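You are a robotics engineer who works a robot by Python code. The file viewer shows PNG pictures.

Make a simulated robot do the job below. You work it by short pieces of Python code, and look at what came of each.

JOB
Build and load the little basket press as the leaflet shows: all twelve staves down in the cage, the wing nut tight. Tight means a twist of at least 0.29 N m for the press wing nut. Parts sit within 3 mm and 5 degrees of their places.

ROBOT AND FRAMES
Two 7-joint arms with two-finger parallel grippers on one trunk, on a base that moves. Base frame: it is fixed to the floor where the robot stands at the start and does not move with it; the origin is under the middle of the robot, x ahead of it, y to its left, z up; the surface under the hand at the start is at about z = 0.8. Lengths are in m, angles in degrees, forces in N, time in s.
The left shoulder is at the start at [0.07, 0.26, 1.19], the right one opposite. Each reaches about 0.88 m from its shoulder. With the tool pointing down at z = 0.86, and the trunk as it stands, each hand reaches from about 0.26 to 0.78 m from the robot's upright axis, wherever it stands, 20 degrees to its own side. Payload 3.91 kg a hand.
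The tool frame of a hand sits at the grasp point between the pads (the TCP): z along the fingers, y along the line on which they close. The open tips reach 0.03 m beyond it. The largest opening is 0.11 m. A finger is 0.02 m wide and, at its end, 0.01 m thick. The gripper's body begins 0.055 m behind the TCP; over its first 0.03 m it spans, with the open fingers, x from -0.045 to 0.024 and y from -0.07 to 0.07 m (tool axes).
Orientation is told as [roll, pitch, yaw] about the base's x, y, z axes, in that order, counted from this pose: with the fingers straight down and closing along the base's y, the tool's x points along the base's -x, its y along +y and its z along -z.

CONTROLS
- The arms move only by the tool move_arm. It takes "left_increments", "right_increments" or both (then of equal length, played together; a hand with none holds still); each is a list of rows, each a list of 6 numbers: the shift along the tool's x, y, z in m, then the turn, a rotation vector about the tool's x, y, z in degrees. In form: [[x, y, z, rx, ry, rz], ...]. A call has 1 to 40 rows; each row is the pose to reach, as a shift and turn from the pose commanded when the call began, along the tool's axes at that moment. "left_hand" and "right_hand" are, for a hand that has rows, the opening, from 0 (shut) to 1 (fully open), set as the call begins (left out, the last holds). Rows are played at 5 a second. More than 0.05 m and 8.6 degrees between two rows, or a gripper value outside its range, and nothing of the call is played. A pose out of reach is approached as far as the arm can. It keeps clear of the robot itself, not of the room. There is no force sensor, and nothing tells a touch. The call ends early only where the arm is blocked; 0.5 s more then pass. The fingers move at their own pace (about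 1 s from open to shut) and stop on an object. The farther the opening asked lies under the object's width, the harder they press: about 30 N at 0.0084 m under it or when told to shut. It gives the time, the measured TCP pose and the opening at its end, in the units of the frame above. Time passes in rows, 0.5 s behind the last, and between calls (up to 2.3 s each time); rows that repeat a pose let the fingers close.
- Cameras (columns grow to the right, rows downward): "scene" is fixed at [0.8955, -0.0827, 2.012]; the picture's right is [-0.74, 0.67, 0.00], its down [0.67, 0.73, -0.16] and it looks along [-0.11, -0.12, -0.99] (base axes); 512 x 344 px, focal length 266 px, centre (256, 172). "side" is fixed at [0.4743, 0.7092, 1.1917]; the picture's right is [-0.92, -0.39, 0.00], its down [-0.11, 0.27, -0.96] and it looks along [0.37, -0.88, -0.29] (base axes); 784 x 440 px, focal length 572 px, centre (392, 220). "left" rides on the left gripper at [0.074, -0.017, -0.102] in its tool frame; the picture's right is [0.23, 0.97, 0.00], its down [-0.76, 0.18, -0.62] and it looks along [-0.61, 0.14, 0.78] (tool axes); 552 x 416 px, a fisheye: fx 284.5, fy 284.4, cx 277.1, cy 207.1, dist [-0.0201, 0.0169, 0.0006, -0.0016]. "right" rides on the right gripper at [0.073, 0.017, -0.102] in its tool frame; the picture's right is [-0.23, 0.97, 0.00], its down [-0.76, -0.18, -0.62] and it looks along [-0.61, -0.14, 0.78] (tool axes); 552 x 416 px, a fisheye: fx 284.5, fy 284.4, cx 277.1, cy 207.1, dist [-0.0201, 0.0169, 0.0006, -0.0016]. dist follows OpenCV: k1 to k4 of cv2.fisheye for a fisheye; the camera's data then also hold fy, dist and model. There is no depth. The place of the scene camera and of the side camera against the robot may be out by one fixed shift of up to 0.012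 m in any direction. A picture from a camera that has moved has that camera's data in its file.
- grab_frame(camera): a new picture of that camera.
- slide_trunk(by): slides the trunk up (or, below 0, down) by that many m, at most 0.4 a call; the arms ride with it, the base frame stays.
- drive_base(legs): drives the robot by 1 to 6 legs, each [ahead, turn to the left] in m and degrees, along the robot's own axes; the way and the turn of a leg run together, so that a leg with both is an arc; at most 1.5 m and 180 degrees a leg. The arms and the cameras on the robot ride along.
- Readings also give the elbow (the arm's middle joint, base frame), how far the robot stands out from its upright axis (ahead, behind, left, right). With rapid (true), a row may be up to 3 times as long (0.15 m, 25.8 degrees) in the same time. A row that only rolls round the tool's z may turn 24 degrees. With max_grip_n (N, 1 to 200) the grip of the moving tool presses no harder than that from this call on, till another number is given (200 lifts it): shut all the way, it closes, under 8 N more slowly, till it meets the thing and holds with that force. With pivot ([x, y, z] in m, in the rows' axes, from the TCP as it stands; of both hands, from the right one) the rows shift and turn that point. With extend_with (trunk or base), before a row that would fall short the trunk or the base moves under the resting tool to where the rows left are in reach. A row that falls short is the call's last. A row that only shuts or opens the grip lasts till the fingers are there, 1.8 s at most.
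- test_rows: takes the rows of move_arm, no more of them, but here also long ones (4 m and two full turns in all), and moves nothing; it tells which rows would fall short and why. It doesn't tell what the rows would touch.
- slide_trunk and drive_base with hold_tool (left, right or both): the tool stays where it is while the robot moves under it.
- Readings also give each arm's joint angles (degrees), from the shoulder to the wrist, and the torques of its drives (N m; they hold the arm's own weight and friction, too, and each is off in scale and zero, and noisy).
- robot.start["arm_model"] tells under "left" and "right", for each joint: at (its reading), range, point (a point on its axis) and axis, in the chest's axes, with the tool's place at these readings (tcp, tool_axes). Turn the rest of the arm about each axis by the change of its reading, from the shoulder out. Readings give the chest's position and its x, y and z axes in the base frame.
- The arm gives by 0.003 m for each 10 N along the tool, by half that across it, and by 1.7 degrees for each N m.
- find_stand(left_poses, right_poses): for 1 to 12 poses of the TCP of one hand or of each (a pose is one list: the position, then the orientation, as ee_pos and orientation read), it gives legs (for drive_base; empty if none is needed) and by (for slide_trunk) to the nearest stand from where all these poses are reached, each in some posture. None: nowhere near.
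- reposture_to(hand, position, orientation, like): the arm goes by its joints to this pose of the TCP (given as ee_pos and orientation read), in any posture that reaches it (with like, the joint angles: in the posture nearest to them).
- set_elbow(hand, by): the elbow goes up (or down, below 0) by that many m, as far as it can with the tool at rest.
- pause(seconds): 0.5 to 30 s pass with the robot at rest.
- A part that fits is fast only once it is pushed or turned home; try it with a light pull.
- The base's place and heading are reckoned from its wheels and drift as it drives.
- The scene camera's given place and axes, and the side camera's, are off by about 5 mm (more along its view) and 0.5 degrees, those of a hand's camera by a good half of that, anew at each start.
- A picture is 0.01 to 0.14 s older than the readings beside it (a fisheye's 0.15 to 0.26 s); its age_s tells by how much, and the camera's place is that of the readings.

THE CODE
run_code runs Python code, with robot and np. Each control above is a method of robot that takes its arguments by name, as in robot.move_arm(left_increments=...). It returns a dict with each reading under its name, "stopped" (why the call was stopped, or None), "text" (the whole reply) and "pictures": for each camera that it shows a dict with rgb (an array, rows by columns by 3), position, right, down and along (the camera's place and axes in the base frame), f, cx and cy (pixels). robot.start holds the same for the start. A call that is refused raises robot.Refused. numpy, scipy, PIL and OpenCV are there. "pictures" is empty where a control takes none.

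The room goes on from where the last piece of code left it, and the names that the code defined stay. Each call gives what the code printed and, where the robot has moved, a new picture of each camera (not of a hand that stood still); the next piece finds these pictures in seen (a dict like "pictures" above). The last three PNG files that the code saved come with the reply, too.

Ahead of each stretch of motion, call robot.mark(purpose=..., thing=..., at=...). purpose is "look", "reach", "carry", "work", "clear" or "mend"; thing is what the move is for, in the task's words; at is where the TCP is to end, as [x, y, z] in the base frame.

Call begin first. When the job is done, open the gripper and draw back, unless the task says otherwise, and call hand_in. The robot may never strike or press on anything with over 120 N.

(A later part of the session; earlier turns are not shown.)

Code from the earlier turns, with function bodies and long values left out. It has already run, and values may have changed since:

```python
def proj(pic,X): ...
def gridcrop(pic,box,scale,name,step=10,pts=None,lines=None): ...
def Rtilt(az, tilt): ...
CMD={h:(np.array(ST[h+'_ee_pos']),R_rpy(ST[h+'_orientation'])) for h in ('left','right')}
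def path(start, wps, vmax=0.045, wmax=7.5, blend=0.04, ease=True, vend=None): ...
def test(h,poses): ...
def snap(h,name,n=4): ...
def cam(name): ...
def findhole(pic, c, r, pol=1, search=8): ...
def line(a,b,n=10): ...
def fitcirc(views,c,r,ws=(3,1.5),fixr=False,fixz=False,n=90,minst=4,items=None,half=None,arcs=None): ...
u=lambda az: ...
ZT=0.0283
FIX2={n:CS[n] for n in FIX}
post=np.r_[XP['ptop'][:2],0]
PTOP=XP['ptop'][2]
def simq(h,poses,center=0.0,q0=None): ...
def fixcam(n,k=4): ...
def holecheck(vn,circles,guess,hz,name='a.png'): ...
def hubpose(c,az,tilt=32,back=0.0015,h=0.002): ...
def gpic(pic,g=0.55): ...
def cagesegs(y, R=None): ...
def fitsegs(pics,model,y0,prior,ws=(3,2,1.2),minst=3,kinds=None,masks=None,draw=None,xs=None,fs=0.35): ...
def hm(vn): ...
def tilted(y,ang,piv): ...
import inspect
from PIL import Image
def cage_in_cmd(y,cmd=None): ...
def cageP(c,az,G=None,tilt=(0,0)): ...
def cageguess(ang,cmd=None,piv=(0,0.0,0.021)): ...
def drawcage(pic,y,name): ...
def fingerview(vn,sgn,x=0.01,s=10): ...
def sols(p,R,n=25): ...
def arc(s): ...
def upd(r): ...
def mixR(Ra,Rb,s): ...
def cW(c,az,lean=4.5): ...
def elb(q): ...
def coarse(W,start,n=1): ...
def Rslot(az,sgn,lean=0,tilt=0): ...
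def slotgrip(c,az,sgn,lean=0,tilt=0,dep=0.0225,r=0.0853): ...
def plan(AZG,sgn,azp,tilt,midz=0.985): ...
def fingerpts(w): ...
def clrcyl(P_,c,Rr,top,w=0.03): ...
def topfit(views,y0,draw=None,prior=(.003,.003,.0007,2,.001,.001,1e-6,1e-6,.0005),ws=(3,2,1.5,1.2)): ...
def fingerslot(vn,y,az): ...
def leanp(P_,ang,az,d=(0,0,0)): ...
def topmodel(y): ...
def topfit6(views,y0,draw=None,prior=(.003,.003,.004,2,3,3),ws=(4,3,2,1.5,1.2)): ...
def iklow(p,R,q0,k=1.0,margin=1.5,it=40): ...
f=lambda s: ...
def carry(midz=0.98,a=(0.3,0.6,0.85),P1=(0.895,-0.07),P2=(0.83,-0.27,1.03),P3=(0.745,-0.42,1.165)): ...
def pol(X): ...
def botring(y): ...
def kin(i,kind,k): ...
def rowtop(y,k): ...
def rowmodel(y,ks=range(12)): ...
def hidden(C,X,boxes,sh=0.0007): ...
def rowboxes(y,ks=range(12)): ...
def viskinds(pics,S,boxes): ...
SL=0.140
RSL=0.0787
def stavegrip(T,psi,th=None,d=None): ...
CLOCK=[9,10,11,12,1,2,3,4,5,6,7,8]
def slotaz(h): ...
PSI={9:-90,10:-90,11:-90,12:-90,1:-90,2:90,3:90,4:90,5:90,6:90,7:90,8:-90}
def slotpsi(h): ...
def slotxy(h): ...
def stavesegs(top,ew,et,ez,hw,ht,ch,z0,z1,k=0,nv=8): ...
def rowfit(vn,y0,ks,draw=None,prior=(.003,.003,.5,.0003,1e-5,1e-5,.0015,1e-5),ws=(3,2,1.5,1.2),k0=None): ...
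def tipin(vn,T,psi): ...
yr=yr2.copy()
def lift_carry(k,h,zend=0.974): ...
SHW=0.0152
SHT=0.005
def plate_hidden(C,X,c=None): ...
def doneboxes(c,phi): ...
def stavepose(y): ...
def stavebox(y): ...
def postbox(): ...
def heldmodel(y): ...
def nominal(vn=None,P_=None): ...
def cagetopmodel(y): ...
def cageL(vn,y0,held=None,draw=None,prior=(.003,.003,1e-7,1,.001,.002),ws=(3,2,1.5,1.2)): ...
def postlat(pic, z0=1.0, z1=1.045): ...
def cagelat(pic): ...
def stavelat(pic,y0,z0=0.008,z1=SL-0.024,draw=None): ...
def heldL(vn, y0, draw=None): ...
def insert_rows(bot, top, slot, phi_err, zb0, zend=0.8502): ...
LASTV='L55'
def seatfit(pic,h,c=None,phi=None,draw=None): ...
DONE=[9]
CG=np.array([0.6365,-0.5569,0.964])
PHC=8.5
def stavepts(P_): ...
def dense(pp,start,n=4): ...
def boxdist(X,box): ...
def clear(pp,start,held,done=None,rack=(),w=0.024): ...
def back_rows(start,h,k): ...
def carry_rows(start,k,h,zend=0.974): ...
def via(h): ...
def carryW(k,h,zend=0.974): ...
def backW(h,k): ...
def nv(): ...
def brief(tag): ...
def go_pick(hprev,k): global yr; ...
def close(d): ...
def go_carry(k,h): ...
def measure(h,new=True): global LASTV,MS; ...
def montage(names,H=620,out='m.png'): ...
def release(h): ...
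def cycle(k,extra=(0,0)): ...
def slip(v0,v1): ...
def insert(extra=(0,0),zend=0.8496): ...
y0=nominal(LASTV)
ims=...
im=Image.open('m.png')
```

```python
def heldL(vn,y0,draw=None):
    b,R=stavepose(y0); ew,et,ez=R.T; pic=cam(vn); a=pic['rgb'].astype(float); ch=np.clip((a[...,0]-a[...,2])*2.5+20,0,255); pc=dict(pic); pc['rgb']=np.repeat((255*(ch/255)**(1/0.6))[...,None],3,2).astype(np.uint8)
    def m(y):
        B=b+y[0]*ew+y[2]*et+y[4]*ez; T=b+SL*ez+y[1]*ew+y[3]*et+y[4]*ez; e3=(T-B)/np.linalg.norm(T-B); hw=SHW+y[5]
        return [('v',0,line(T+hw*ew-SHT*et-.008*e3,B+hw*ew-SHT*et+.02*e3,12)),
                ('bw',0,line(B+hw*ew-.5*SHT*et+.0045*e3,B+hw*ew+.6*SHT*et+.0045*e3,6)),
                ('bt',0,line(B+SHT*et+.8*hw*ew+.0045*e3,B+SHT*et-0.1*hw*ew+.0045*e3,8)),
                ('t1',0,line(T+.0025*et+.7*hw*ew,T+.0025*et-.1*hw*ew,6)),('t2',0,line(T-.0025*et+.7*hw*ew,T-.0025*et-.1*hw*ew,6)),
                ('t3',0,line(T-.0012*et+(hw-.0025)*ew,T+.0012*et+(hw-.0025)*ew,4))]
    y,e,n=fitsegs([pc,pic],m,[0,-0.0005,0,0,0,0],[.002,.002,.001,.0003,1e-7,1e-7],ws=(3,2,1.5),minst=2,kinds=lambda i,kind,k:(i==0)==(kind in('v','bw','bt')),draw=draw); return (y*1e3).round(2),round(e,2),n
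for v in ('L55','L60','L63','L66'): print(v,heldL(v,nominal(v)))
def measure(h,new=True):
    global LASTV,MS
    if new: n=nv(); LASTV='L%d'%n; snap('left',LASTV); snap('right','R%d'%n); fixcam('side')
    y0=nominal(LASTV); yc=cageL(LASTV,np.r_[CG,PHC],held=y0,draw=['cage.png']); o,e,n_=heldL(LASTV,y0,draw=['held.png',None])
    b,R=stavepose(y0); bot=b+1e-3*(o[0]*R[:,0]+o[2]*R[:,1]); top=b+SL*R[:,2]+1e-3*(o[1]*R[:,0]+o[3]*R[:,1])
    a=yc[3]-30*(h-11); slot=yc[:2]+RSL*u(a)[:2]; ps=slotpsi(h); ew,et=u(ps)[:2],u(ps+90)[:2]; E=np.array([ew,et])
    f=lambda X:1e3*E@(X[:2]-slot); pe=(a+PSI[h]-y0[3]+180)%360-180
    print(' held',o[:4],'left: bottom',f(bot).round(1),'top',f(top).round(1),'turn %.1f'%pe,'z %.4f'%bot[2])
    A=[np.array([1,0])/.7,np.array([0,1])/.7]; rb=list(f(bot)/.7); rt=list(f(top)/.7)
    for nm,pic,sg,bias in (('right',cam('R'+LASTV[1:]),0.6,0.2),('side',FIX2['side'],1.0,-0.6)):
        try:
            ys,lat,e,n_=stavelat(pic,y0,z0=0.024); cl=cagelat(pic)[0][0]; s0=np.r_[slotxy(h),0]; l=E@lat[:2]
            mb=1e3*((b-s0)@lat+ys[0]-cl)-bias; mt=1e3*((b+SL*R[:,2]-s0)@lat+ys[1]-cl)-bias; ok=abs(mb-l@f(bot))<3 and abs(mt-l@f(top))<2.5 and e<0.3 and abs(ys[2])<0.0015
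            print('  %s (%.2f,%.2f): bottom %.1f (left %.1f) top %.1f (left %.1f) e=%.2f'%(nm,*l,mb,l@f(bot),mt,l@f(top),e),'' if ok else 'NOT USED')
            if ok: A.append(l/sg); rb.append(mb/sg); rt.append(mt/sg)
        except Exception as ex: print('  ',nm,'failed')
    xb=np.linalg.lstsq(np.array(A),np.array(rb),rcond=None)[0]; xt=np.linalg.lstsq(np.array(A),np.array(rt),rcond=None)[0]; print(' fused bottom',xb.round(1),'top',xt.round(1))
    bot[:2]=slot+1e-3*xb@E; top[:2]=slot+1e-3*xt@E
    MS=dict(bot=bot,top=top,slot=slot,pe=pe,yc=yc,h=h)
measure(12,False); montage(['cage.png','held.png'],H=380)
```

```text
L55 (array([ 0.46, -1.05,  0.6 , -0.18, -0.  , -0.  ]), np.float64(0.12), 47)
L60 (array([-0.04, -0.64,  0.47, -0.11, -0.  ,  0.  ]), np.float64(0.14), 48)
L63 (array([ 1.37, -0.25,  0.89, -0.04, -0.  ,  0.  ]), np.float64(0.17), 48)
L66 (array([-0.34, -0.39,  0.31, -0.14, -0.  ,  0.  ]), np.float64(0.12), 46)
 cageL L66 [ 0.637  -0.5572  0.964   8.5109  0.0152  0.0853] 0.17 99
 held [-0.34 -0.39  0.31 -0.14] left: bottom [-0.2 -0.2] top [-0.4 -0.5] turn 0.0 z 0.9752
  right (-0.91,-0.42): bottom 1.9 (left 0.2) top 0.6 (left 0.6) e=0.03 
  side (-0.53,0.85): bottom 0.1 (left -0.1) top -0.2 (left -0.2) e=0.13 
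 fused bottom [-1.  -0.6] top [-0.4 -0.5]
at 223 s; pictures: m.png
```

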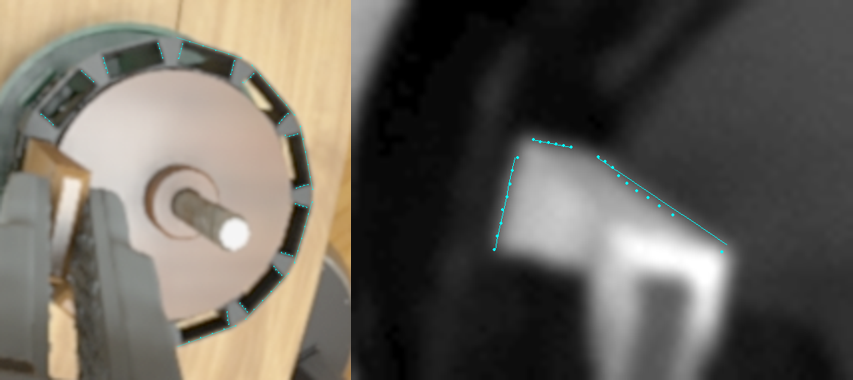

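```python
def cycle(k,extra=(0,0)):
    h=CLOCK[k]; vn,e,s=insert(extra); ims=[gpic(cam(vn),0.7)['rgb'][100:230,235:365]]
    assert np.abs(e).max()<3.2 and np.abs(s).max()<1.6,'check'
    release(h)
    vn,y,d=go_pick(h,k+1); close(d); go_carry(k+1,CLOCK[k+1]); measure(CLOCK[k+1])
    import os; os.remove('held.png')
    montage(ims+['pick.png','cage.png',gpic(cam(LASTV),0.7)['rgb'][115:165,252:302]],H=300)
cycle(3,(-0.2,0))
```

```text
seated 12 t=226 err [-1.4 -0.7 -1.2] w 0.0092 q [82, 33, -106, 75, -48, -2, -89] 
 slip px [-0.03  0.05] 0.996
 released 0.0242
at stave 4 t=232 err [0.7 0.  0.7] w 0.0242 q [67, 90, -109, 92, -35, -17, -38] 
row L68 shift a,b,z mm [-0.1  1.  -0. ] dir -17.17 pitch 0.0418 0.24 57
 tip-top [  1.1  -0.6 -10.8]
closed t=233 err [ 0.7 -0.1  0.1] w 0.0088 q [66, 90, -109, 92, -35, -17, -38] 
over slot 1 t=238 err [-0.5 -0.2  0.8] w 0.0088 q [91, 27, -96, 61, -68, 15, -123] 
 cageL L69 [ 0.6369 -0.5571  0.964   8.5265  0.0152  0.085 ] 0.16 91
 held [-0.41 -0.46  0.12 -0.19] left: bottom [-0.1 -0.4] top [-0.3 -0.3] turn -0.1 z 0.9746
  right (-0.63,-0.77): bottom 1.5 (left 0.4) top 0.9 (left 0.4) e=0.09 
  side (-0.87,0.49): bottom -0.8 (left -0.1) top -0.5 (left 0.1) e=0.16 
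 fused bottom [-0.3 -1.1] top [-0.3 -0.6]
at 238 s; pictures: scene, left, side, m.png
```

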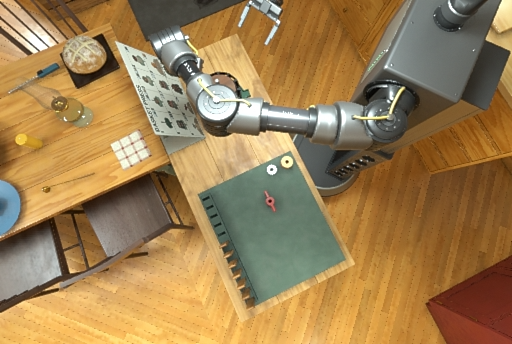

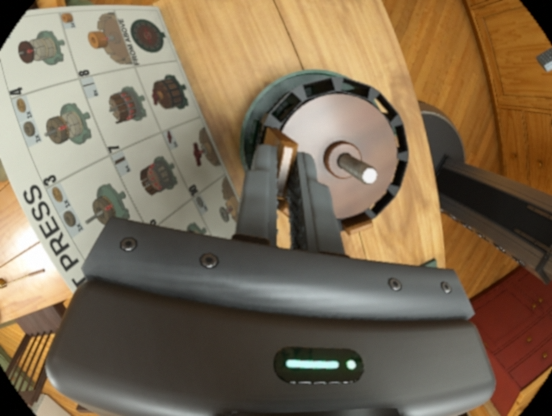

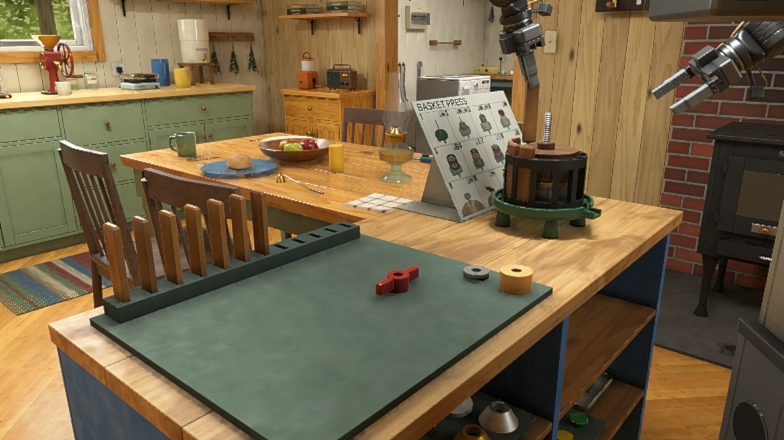

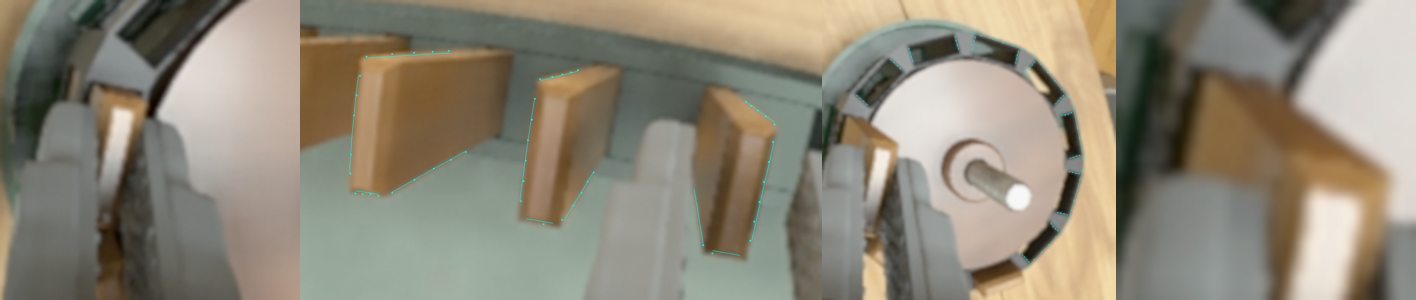

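```python
cycle(4)
```

```text
seated 1 t=241 err [-0.7 -0.4  1.3] w 0.0088 q [79, 23, -100, 52, -57, 14, -129] 
 slip px [-0.06  0.3 ] 0.995
 released 0.0239
at stave 5 t=247 err [-0.3 -1.2  0.3] w 0.0239 q [56, 94, -103, 91, -30, -14, -41] 
row L71 shift a,b,z mm [-0.4  0.1 -0. ] dir -17.53 pitch 0.0418 0.19 54
 tip-top [  1.5  -1.5 -11.2]
closed t=248 err [-0.3 -0.1  1.3] w 0.0092 q [56, 94, -103, 91, -30, -14, -41] 
over slot 2 t=254 err [ 0.5 -0.  -0.3] w 0.0092 q [95, 11, -118, 41, -65, 42, -153] 
 cageL L72 [ 0.6381 -0.5573  0.964   8.5553  0.0153  0.085 ] 0.16 79
 held [-0.3  -0.85 -0.07 -0.03] left: bottom [0.6 0. ] top [-0.1 -0. ] turn -0.1 z 0.9735
  right (-0.20,-0.98): bottom -1.8 (left -0.1) top -1.6 (left 0.0) e=0.12 
  side (-1.00,0.02): bottom 0.2 (left -0.6) top -0.8 (left 0.1) e=0.13 
 fused bottom [0.4 1. ] top [0.3 0.9]
at 254 s; pictures: scene, left, side, m.png
```

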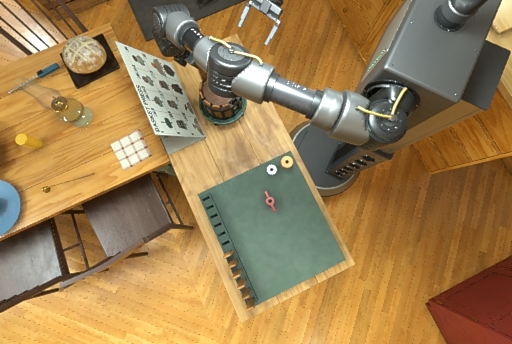

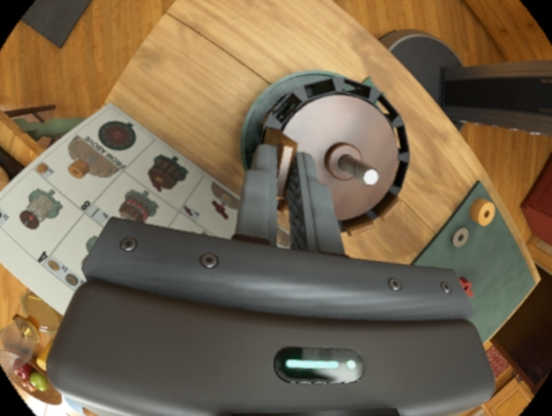

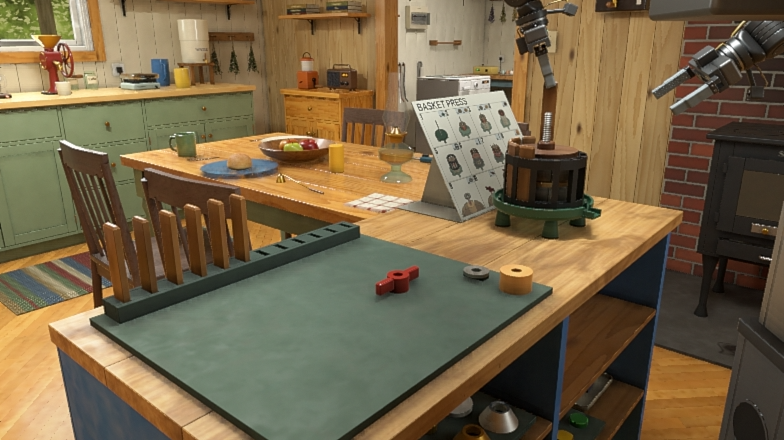

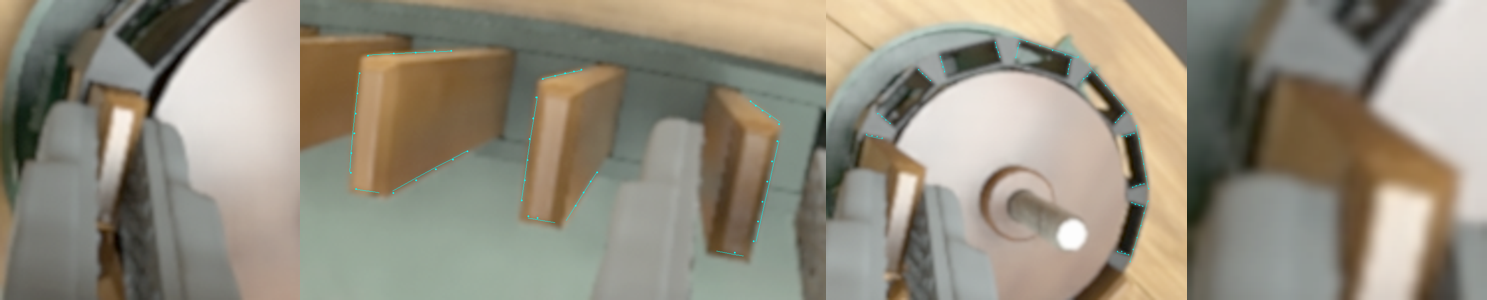

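```python
cycle(5,(0,0.4))
```

```text
seated 2 t=257 err [-0.7 -1.2  0.8] w 0.0092 q [82, 5, -128, 27, -51, 47, -152] 
 slip px [0.04 0.05] 0.996
 released 0.0243
at stave 6 t=264 err [ 0.1  1.2 -0.9] w 0.0243 q [61, 96, -112, 88, -26, -10, -45] 
row L74 shift a,b,z mm [-0.8  1.3 -0. ] dir -17.38 pitch 0.0418 0.21 60
 tip-top [  1.3  -0.3 -11.3]
closed t=265 err [ 0.3  1.3 -0.6] w 0.0093 q [61, 97, -112, 88, -26, -10, -45] 
over slot 3 t=271 err [ 0.5 -0.9 -0.8] w 0.0093 q [101, -1, -123, 64, -73, 6, 24] 
 cageL L75 [ 0.6369 -0.5586  0.964   8.7384  0.0152  0.0847] 0.18 64
 held [ 0.09 -0.63  0.09  0.03] left: bottom [-1.4  1. ] top [-1.9  0.5] turn 0.2 z 0.9733
  right (-0.32,0.95): bottom -0.4 (left 1.3) top -1.6 (left 1.1) e=0.01 NOT USED
  side (0.89,0.46): bottom -0.9 (left -0.8) top -1.0 (left -1.4) e=0.12 
 fused bottom [-1.4  0.9] top [-1.7  0.6]
at 271 s; pictures: scene, left, side, m.png
```

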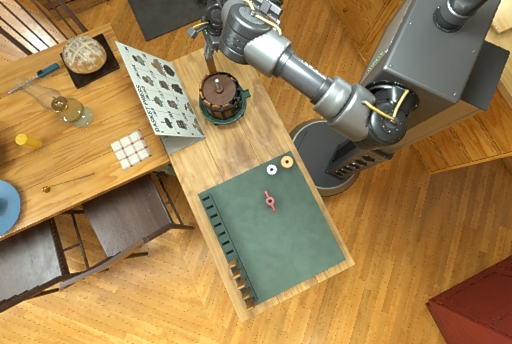

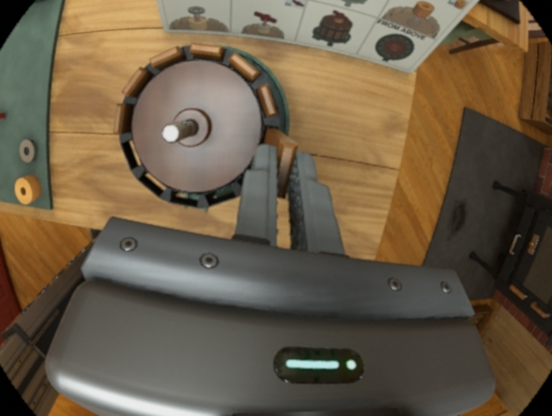

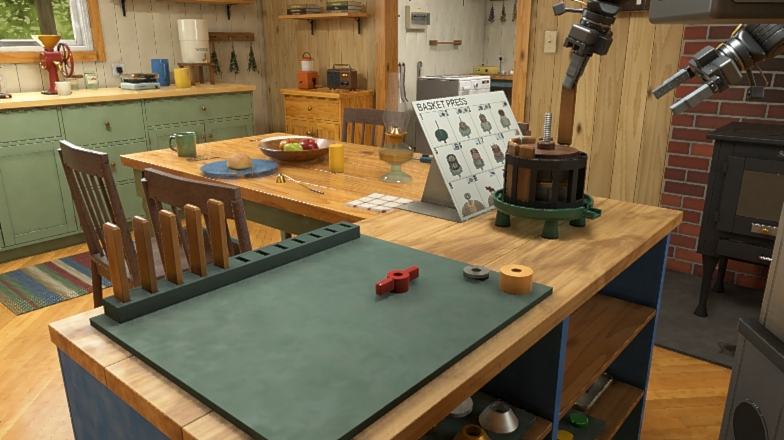

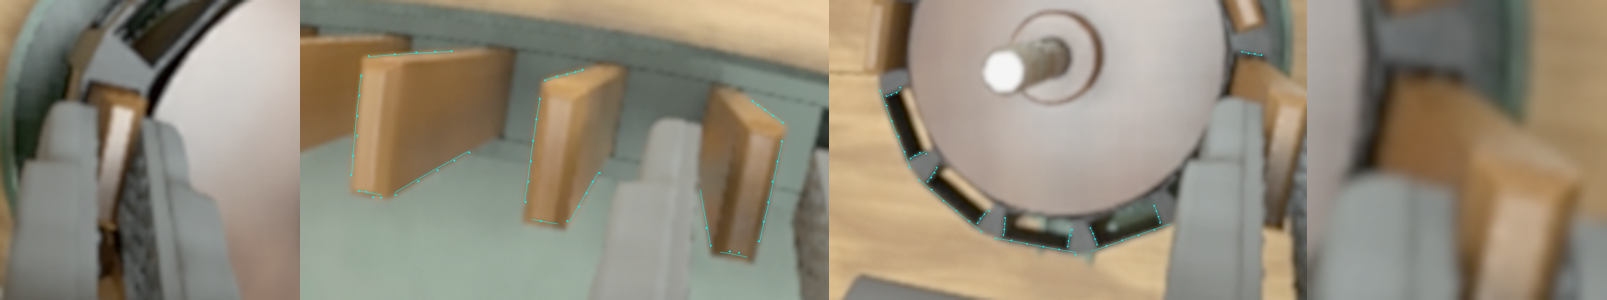

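```python
def refs(vn):
    a=fitcirc([vn],np.r_[post[:2],PTOP],0.0062,fixz=True)[0]; b=fitcirc([vn],np.r_[post[:2],0.974],0.0665,fixz=True)[0]; return a,b
for v,c_ in (('L55',(0.6367,-0.5571)),('L60',(0.6369,-0.557)),('L63',(0.6363,-0.5575)),('L66',(0.637,-0.5572)),('L69',(0.6369,-0.5571)),('L72',(0.6381,-0.5573)),('L75',(0.6369,-0.5586))):
    a,b=refs(v); print(v,'post-cage',((a[:2]-c_)*1e3).round(1),'plate-cage',((b[:2]-c_)*1e3).round(1),'R',round(b[3],4))
```

```text
L55 post-cage [0.4 0.1] plate-cage [ 1.1 -0.5] R 0.0673
L60 post-cage [0.6 0.1] plate-cage [ 0.9 -1.1] R 0.0676
L63 post-cage [0.5 0.2] plate-cage [ 1.  -0.8] R 0.0677
L66 post-cage [0.8 0.1] plate-cage [ 0.7 -1. ] R 0.068
L69 post-cage [ 0.9 -0.3] plate-cage [ 1.2 -1.5] R 0.0676
L72 post-cage [ 0.7 -0.2] plate-cage [ 0.7 -1.5] R 0.0676
L75 post-cage [ 0.1 -0.4] plate-cage [ 0.7 -1.4] R 0.0673
at 271 s; pictures: none, as the robot has not moved
```

```python
cycle(6,(0,0.3))
a,b=refs(LASTV); c_=MS['yc'][:2]; print('post-cage',((a[:2]-c_)*1e3).round(1),'plate-cage',((b[:2]-c_)*1e3).round(1))
```

```text
seated 3 t=274 err [ 0.7 -0.6  0.4] w 0.0093 q [87, -4, -126, 52, -66, 0, 20] 
 slip px [0.03 0.36] 0.988
 released 0.0243
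at stave 7 t=280 err [-0.3 -1.2  0.2] w 0.0243 q [85, 102, -131, 84, -28, -7, -53] 
row L77 shift a,b,z mm [-0.6  0.2 -0. ] dir -17.27 pitch 0.0418 0.22 57
 tip-top [  1.4  -1.4 -10.7]
closed t=281 err [ 0.8 -0.3 -0.2] w 0.0092 q [85, 102, -131, 84, -28, -7, -53] 
over slot 4 t=286 err [-0.7  0.6  0.7] w 0.0092 q [103, 7, -119, 86, -66, -5, 8] 
 cageL L78 [ 0.6365 -0.5588  0.964   8.5279  0.0151  0.0846] 0.16 51
 held [-0.09 -0.96 -0.01 -0.02] left: bottom [-2.3  0.6] top [-3.1  0.9] turn 0.0 z 0.9740
  right (-0.80,0.60): bottom 2.3 (left 2.2) top 1.3 (left 3.0) e=0.11 
  side (0.56,0.83): bottom -1.4 (left -0.8) top -0.9 (left -1.0) e=0.12 
 fused bottom [-2.5  0.5] top [-2.3  0.3]
post-cage [0.2 0.2] plate-cage [ 0.7 -1.1]
at 286 s; pictures: scene, left, side, m.png
```

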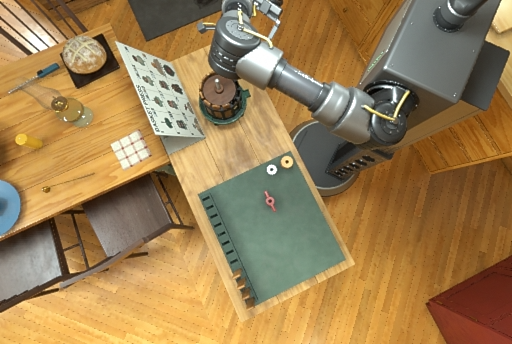

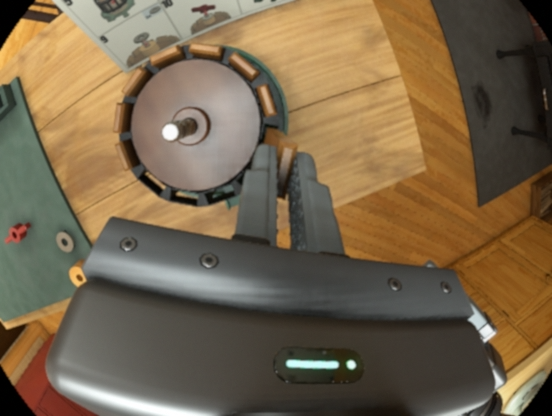

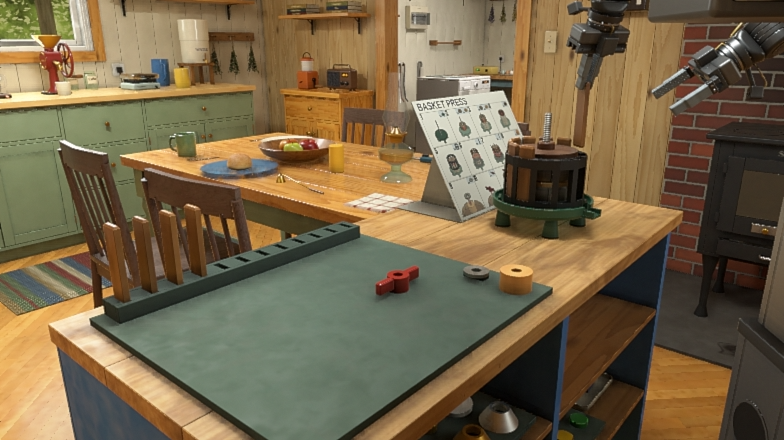

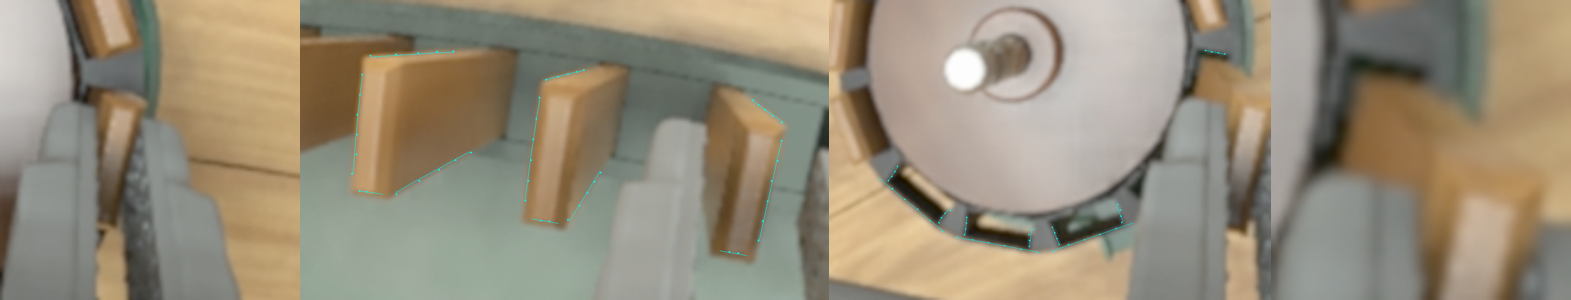

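```python
print([(v,(postlat(cam(v))[0][0]*1e3).round(1),(cagelat(cam(v))[0][0]*1e3).round(1)) for v in ('R55','R66','R72','R75','R78')],(postlat(FIX2['side'])[0][0]*1e3).round(1))
cycle(7,(-0.3,0))
a,b=refs(LASTV); c_=MS['yc'][:2]; print('post-cage',((a[:2]-c_)*1e3).round(1),'plate-cage',((b[:2]-c_)*1e3).round(1))
```

```text
[('R55', np.float64(0.2), np.float64(-0.6)), ('R66', np.float64(0.3), np.float64(-0.5)), ('R72', np.float64(0.1), np.float64(1.4)), ('R75', np.float64(0.1), np.float64(1.2)), ('R78', np.float64(0.2), np.float64(-0.7))] 1.4
seated 4 t=289 err [-0.6  1.4 -0.2] w 0.0092 q [90, 5, -123, 76, -58, -13, 3] 
 slip px [0.12 0.53] 0.985
 released 0.0239
at stave 8 t=295 err [ 0.1 -0.7  1.4] w 0.0239 q [98, 106, -139, 78, -31, -4, -62] 
row L80 shift a,b,z mm [-0.1  0.7  0. ] dir -17.24 pitch 0.0418 0.22 60
 tip-top [ 1.5 -1.6 -9.8]
closed t=296 err [1.3 0.6 0.6] w 0.0094 q [97, 106, -138, 78, -32, -4, -62] 
over slot 5 t=302 err [-0.7  0.   0.6] w 0.0094 q [100, 18, -111, 101, -64, -12, -19] 
 cageL L81 [ 0.6369 -0.5571  0.964   8.6774  0.0153  0.0848] 0.09 34
 held [ 0.41 -0.46 -0.39 -0.12] left: bottom [-0.1 -1.5] top [-0.8 -1.2] turn 0.1 z 0.9741
  right (-1.00,-0.00): bottom 0.6 (left 0.1) top -0.1 (left 0.8) e=0.13 
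  side (0.08,1.00): bottom -2.3 (left -1.5) top -2.5 (left -1.3) e=0.13 
 fused bottom [-0.4 -1.7] top [-0.3 -1.6]
post-cage [ 0.3 -0. ] plate-cage [ 0.4 -1.3]
at 303 s; pictures: scene, left, side, m.png
```

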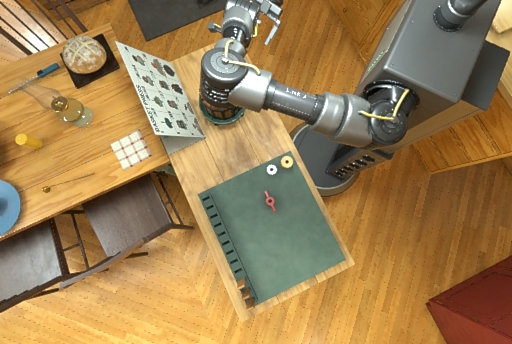

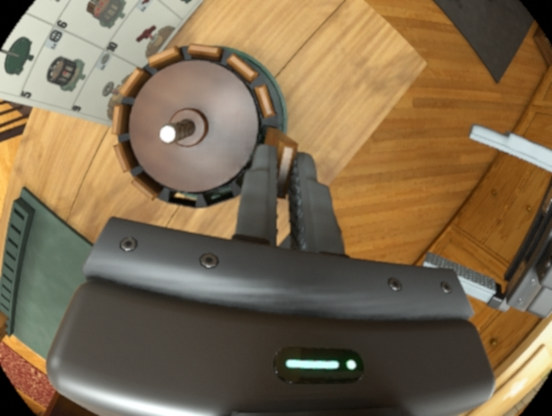

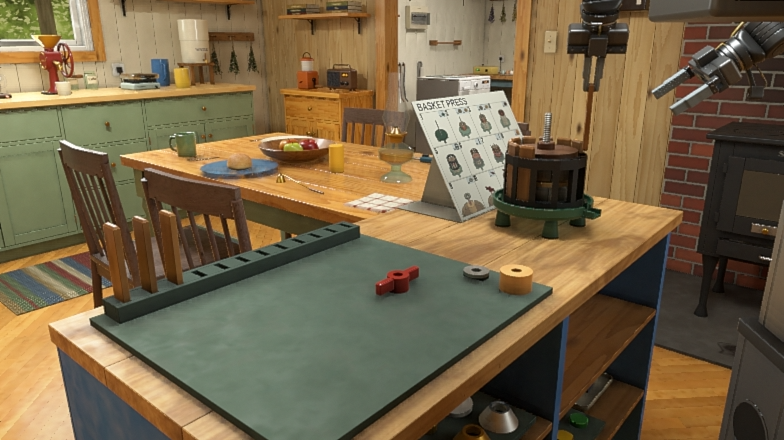

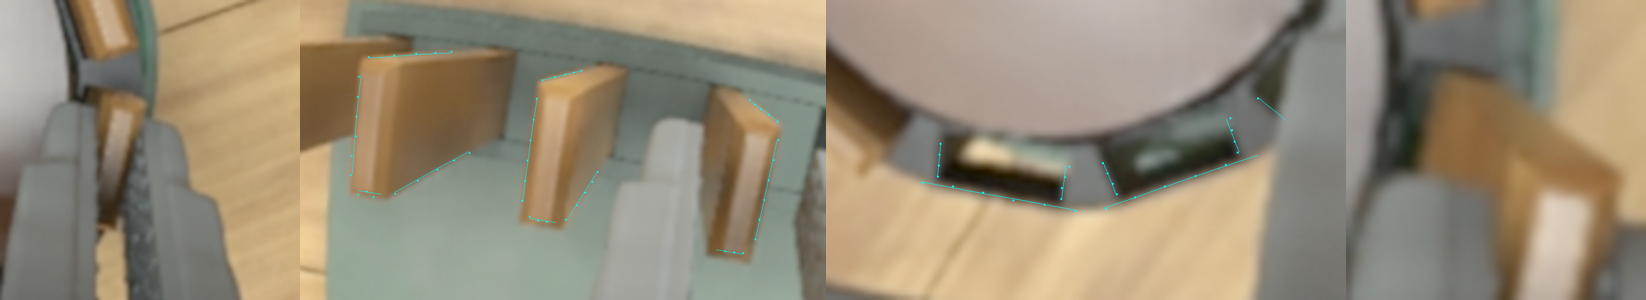

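```python
def cageL(vn,y0,held=None,draw=None):
    a,b=refs(vn); c1=a[:2]-[0.00045,0]; c2=b[:2]-[0.0008,-0.0012]; c=0.6*c1+0.4*c2; print(' cage by post',c1.round(4),'by plate',c2.round(4)); assert np.abs(c1-c2).max()<0.0015
    pic=cam(vn); S=cagesegs([c[0],c[1],0.964,8.55,0.0854,0.0720,0.0715,0.0857,0.0156]); L=[proj(pic,s[2]) for s in S if ((11-s[1]-1)%12+1) not in DONE]
    m=proj(pic,np.r_[c,0.964]).astype(int); gridcrop(gpic(pic,0.6),(m[0]-100,max(0,m[1]-100),m[0]+100,m[1]+100),3,draw[0],0,lines=L)
    return np.r_[c,0.964,8.55]
_cl=cagelat
def cagelat(pic): return (np.array([-0.0006 if pic['position'][1]<0 else -0.0003]),)
def cycle(k,extra=(0,0)):
    h=CLOCK[k]; vn,e,s=insert(extra); ims=[gpic(cam(vn),0.7)['rgb'][100:230,235:365]]
    assert np.abs(e).max()<3.2 and np.abs(s).max()<1.6,'check'
    release(h)
    vn,y,d=go_pick(h,k+1); close(d); go_carry(k+1,CLOCK[k+1]); measure(CLOCK[k+1])
    import os; os.remove('held.png')
    montage(ims+['pick.png','cage.png',gpic(cam(LASTV),0.7)['rgb'][115:165,252:302]],H=340)
cycle(8,(0,-0.1))
```

```text
seated 5 t=305 err [ 0.4 -0.9 -0.1] w 0.0094 q [86, 16, -116, 92, -54, -22, -28] 
 slip px [0.01 0.33] 0.991
 released 0.0242
at stave 9 t=312 err [ 0.8  0.5 -0. ] w 0.0242 q [100, 109, -140, 72, -32, 1, -68] 
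row L83 shift a,b,z mm [ 0.2  1.8 -0. ] dir -17.10 pitch 0.0418 0.33 61
 tip-top [  0.7  -0.8 -11.2]
closed t=314 err [-1.5  0.3  0.4] w 0.0091 q [100, 109, -140, 72, -32, 1, -68] 
over slot 6 t=320 err [-0.6 -0.5  1.9] w 0.0091 q [96, 29, -103, 109, -63, -10, -53] 
 cage by post [ 0.6363 -0.5576] by plate [ 0.6366 -0.557 ]
 held [ 0.23 -0.01  0.04 -0.02] left: bottom [-0.1 -0.7] top [-0.1 -0.5] turn 0.2 z 0.9755
  right (-0.80,-0.60): bottom 0.3 (left 0.5) top 0.2 (left 0.4) e=0.14 
  side (-0.44,0.90): bottom -0.1 (left -0.6) top -0.9 (left -0.4) e=0.12 
 fused bottom [-0.1 -0.5] top [ 0.1 -0.6]
at 320 s; pictures: scene, left, side, m.png
```

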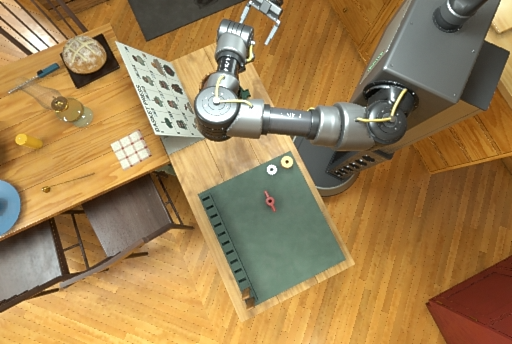

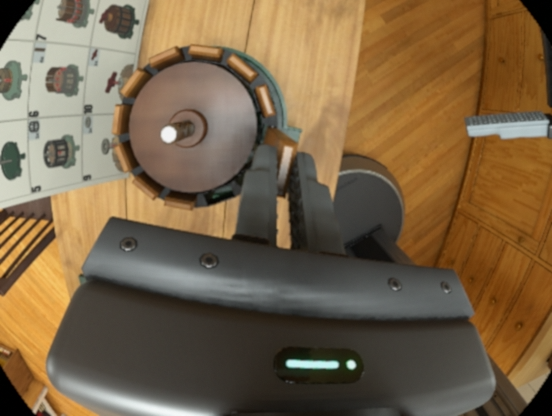

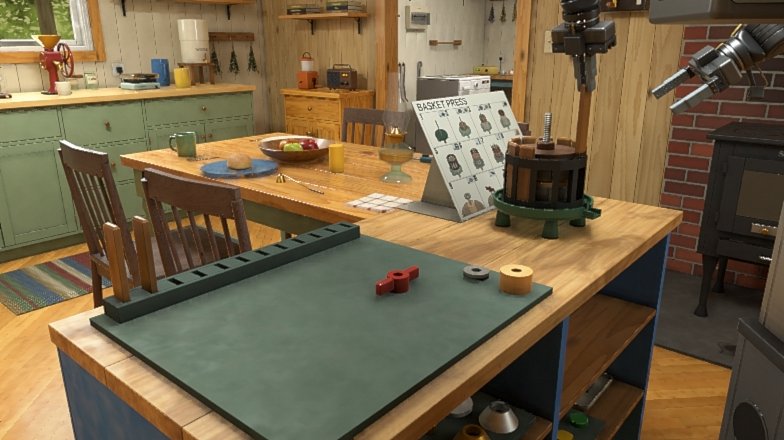

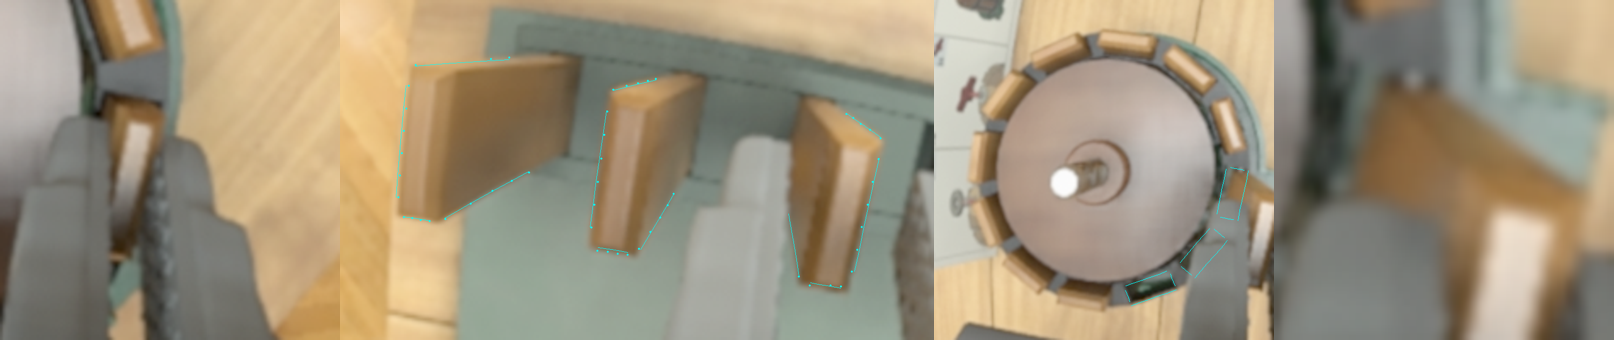

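```python
yr[:2]+=0.001*u(yr[2]+90)[:2]
cycle(9)
```

```text
seated 6 t=322 err [-0.1 -1.5  1. ] w 0.0091 q [83, 28, -109, 100, -51, -20, -64] 
 slip px [0.14 0.2 ] 0.989
 released 0.0243
at stave 10 t=329 err [0.9 0.1 0.3] w 0.0243 q [97, 108, -143, 66, -26, 8, -68] 
row L86 shift a,b,z mm [ 0.5 -0.3 -0. ] dir -17.67 pitch 0.0418 0.13 42
 tip-top [  0.8   0.4 -10.5]
closed t=330 err [ 0.4  0.  -0.7] w 0.0094 q [98, 108, -144, 65, -26, 8, -68] 
over slot 7 t=336 err [ 0.6 -0.6 -0.4] w 0.0094 q [93, 38, -99, 108, -62, 0, -90] 
 cage by post [ 0.6376 -0.5567] by plate [ 0.6378 -0.5559]
 held [-0.98 -0.96  0.13 -0.11] left: bottom [-0.3  0.9] top [-0.1  0.7] turn -0.3 z 0.9738
  right (-0.32,-0.95): bottom -0.9 (left -0.7) top -0.8 (left -0.6) e=0.10 
  side (-0.84,0.54): bottom 1.6 (left 0.7) top 0.4 (left 0.5) e=0.12 
 fused bottom [-0.5  1.1] top [-0.1  0.8]
at 336 s; pictures: scene, left, side, m.png
```

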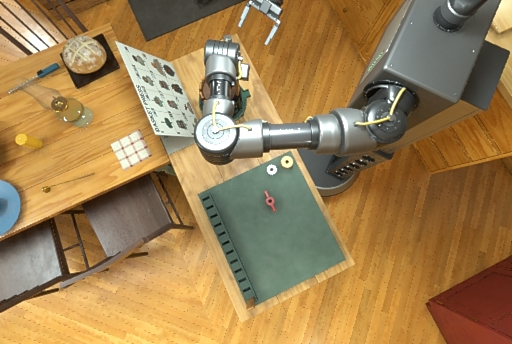

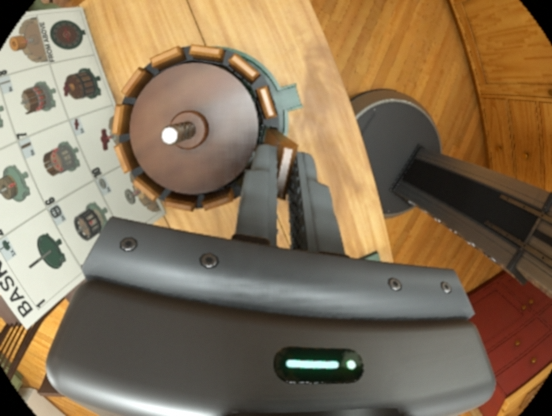

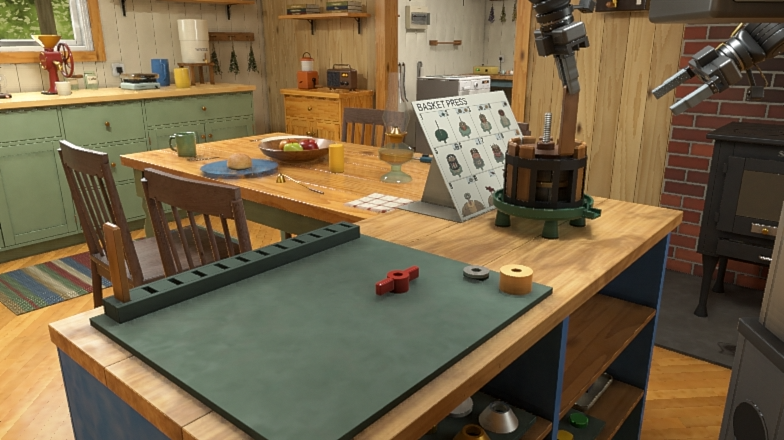

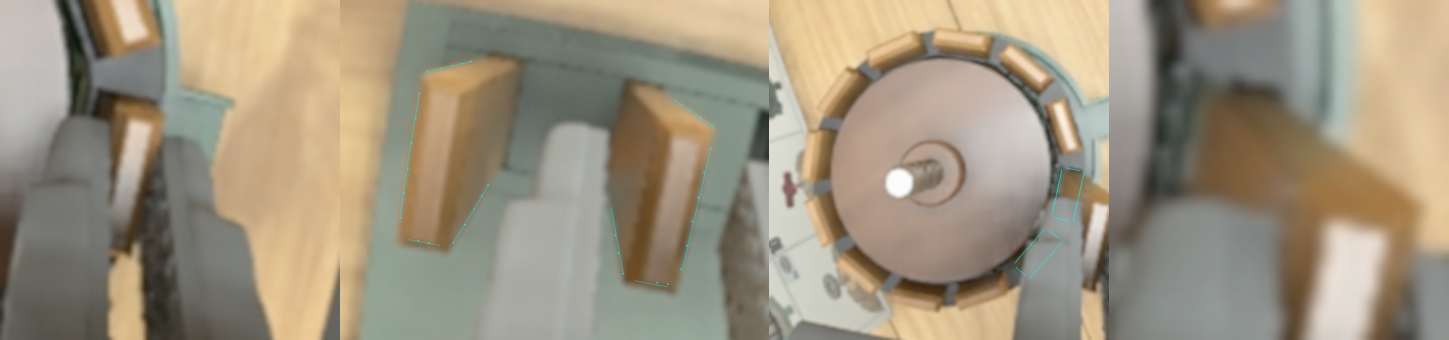

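```python
cycle(10)
```

```text
seated 7 t=339 err [ 1.  -2.  -0.1] w 0.0094 q [79, 36, -103, 99, -52, -8, -102] 
 slip px [ 0.08 -0.02] 0.995
 released 0.0241
at stave 11 t=346 err [-0.3 -0.5  1.2] w 0.0241 q [104, 110, -147, 56, -29, 14, -76] 
row L89 shift a,b,z mm [ 0.1 -0.1 -0. ] dir -17.72 pitch 0.0418 0.01 21
 tip-top [-0.1 -0.8 -9.9]
closed t=347 err [-1.2  1.   1.1] w 0.0091 q [106, 110, -148, 55, -30, 15, -76] 
over slot 8 t=354 err [-0.1 -1.   0.1] w 0.0093 q [96, 39, -104, 100, -64, 16, -128] 
 cage by post [ 0.6364 -0.557 ] by plate [ 0.6365 -0.5564]
 held [-0.9  -0.96 -0.73  0.06] left: bottom [-0.9  0.4] top [-1.3  1.2] turn -0.1 z 0.9747
  right (0.20,-0.98): bottom 0.6 (left -0.5) top -1.4 (left -1.4) e=0.22 
  side (-1.00,0.02): bottom 1.5 (left 0.9) top 1.2 (left 1.3) e=0.12 
 fused bottom [-1.  -0.3] top [-1.3  1.2]
at 354 s; pictures: scene, left, side, m.png
```

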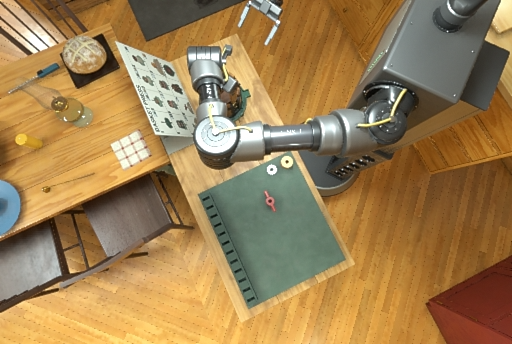

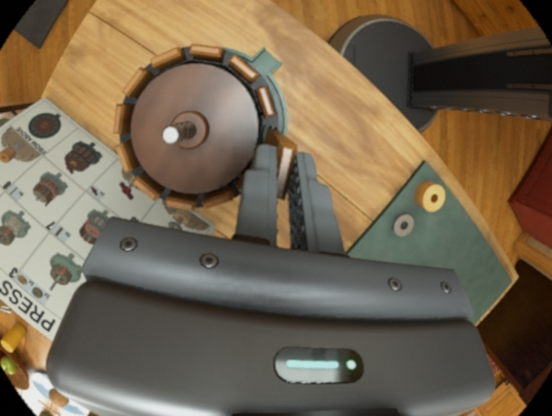

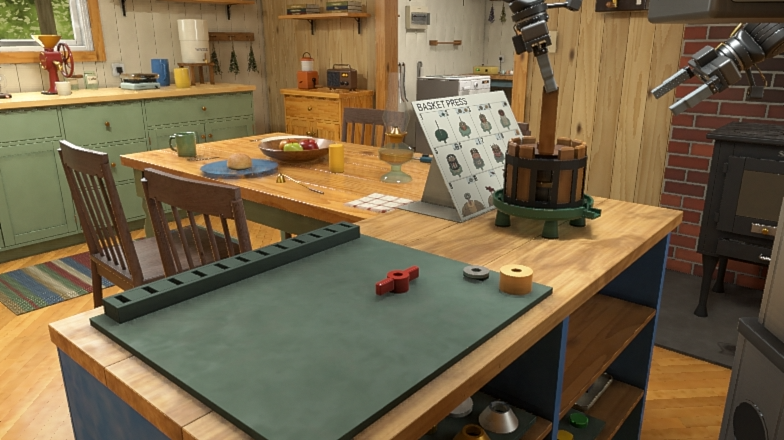

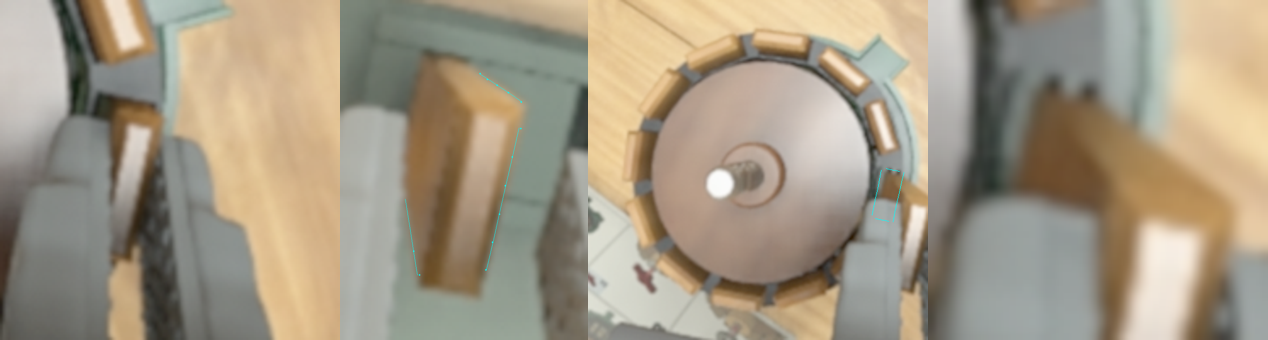

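```python
vn,e,s=insert((0,-0.2)); assert np.abs(e).max()<3.2 and np.abs(s).max()<1.6
release(8)
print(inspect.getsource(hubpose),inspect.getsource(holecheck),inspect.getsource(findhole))
SP=np.array([0.6153,-0.1546,0.843]); WA=np.array([0.6867,-0.1772,0.8242]); NU=np.array([0.7908,-0.0794,0.8375])
def ringgrip(top,az,tilt,dz):
    # pads' tip centre lies dz under the ring's top, a little past its axis
    R=Rtilt(az,tilt); return (np.array(top)+[0,0,-dz]-(ZT-0.008)*R[:,2],R)
pa,Ra=CMD['left']
for az in (-50,-80,-110,-140):
    W=[(pa+[0,0,0.04],Ra),ringgrip([0.66,-0.33,0.99],(az-172)/2,26,0.012),ringgrip(SP+[0,0,0.05],az,32,0.012),ringgrip(SP,az,32,0.012),ringgrip(SP+[0,0,0.05],az,32,0.012),ringgrip([0.66,-0.36,1.06],(az-80)/2,32,0.012),ringgrip(np.r_[post[:2],1.10],-80,32,0.012),ringgrip(np.r_[post[:2],1.022],-80,32,0.012)]
    pp=path(CMD['left'],W,vmax=0.05,wmax=10,ease=False); Q=simq('left',pp,center=0.02); i=np.argmin([P_[0][2] for P_ in pp]); print(az,len(pp),Q[i,:7].round(),elb(Q[i,:7]).round(2),Q[-1,:7].round(),test('left',pp)[:160])
```

```text
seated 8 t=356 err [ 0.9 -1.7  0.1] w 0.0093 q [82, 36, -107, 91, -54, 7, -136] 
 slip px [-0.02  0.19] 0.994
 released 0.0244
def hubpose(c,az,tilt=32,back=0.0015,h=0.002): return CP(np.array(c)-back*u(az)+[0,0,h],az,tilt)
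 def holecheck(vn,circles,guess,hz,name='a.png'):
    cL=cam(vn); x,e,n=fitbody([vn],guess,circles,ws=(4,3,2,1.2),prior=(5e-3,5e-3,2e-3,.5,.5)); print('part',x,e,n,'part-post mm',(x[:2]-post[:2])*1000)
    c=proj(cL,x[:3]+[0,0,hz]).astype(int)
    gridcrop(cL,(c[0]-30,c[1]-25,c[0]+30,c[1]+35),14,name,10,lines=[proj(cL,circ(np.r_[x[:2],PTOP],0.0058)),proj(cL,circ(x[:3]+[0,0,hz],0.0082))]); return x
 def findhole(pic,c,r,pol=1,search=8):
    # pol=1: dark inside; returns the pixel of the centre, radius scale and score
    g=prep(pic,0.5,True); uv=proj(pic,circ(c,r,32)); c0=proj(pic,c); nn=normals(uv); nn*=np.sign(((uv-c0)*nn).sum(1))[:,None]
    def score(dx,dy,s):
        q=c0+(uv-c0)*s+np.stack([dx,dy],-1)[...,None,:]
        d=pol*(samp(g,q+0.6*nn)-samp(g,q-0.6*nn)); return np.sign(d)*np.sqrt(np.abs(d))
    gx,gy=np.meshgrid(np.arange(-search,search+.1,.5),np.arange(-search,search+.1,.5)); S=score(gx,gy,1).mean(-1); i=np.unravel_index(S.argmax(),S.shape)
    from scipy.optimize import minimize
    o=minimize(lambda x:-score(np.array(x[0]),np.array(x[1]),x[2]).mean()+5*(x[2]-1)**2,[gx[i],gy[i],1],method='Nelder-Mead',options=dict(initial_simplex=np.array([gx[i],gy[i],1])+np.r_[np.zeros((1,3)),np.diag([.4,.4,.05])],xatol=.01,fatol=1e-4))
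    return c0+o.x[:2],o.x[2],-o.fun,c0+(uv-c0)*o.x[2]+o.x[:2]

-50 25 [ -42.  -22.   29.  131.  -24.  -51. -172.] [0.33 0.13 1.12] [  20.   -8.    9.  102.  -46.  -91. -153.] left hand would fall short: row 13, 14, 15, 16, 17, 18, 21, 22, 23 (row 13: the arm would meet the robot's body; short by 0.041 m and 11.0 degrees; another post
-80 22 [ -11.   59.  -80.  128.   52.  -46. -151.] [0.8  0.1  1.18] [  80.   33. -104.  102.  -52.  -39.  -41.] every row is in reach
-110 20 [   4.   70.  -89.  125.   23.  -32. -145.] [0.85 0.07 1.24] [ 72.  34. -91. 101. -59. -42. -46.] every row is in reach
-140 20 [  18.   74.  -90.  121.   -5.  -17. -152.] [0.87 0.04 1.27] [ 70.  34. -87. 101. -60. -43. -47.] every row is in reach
at 357 s; pictures: scene, left, side
```

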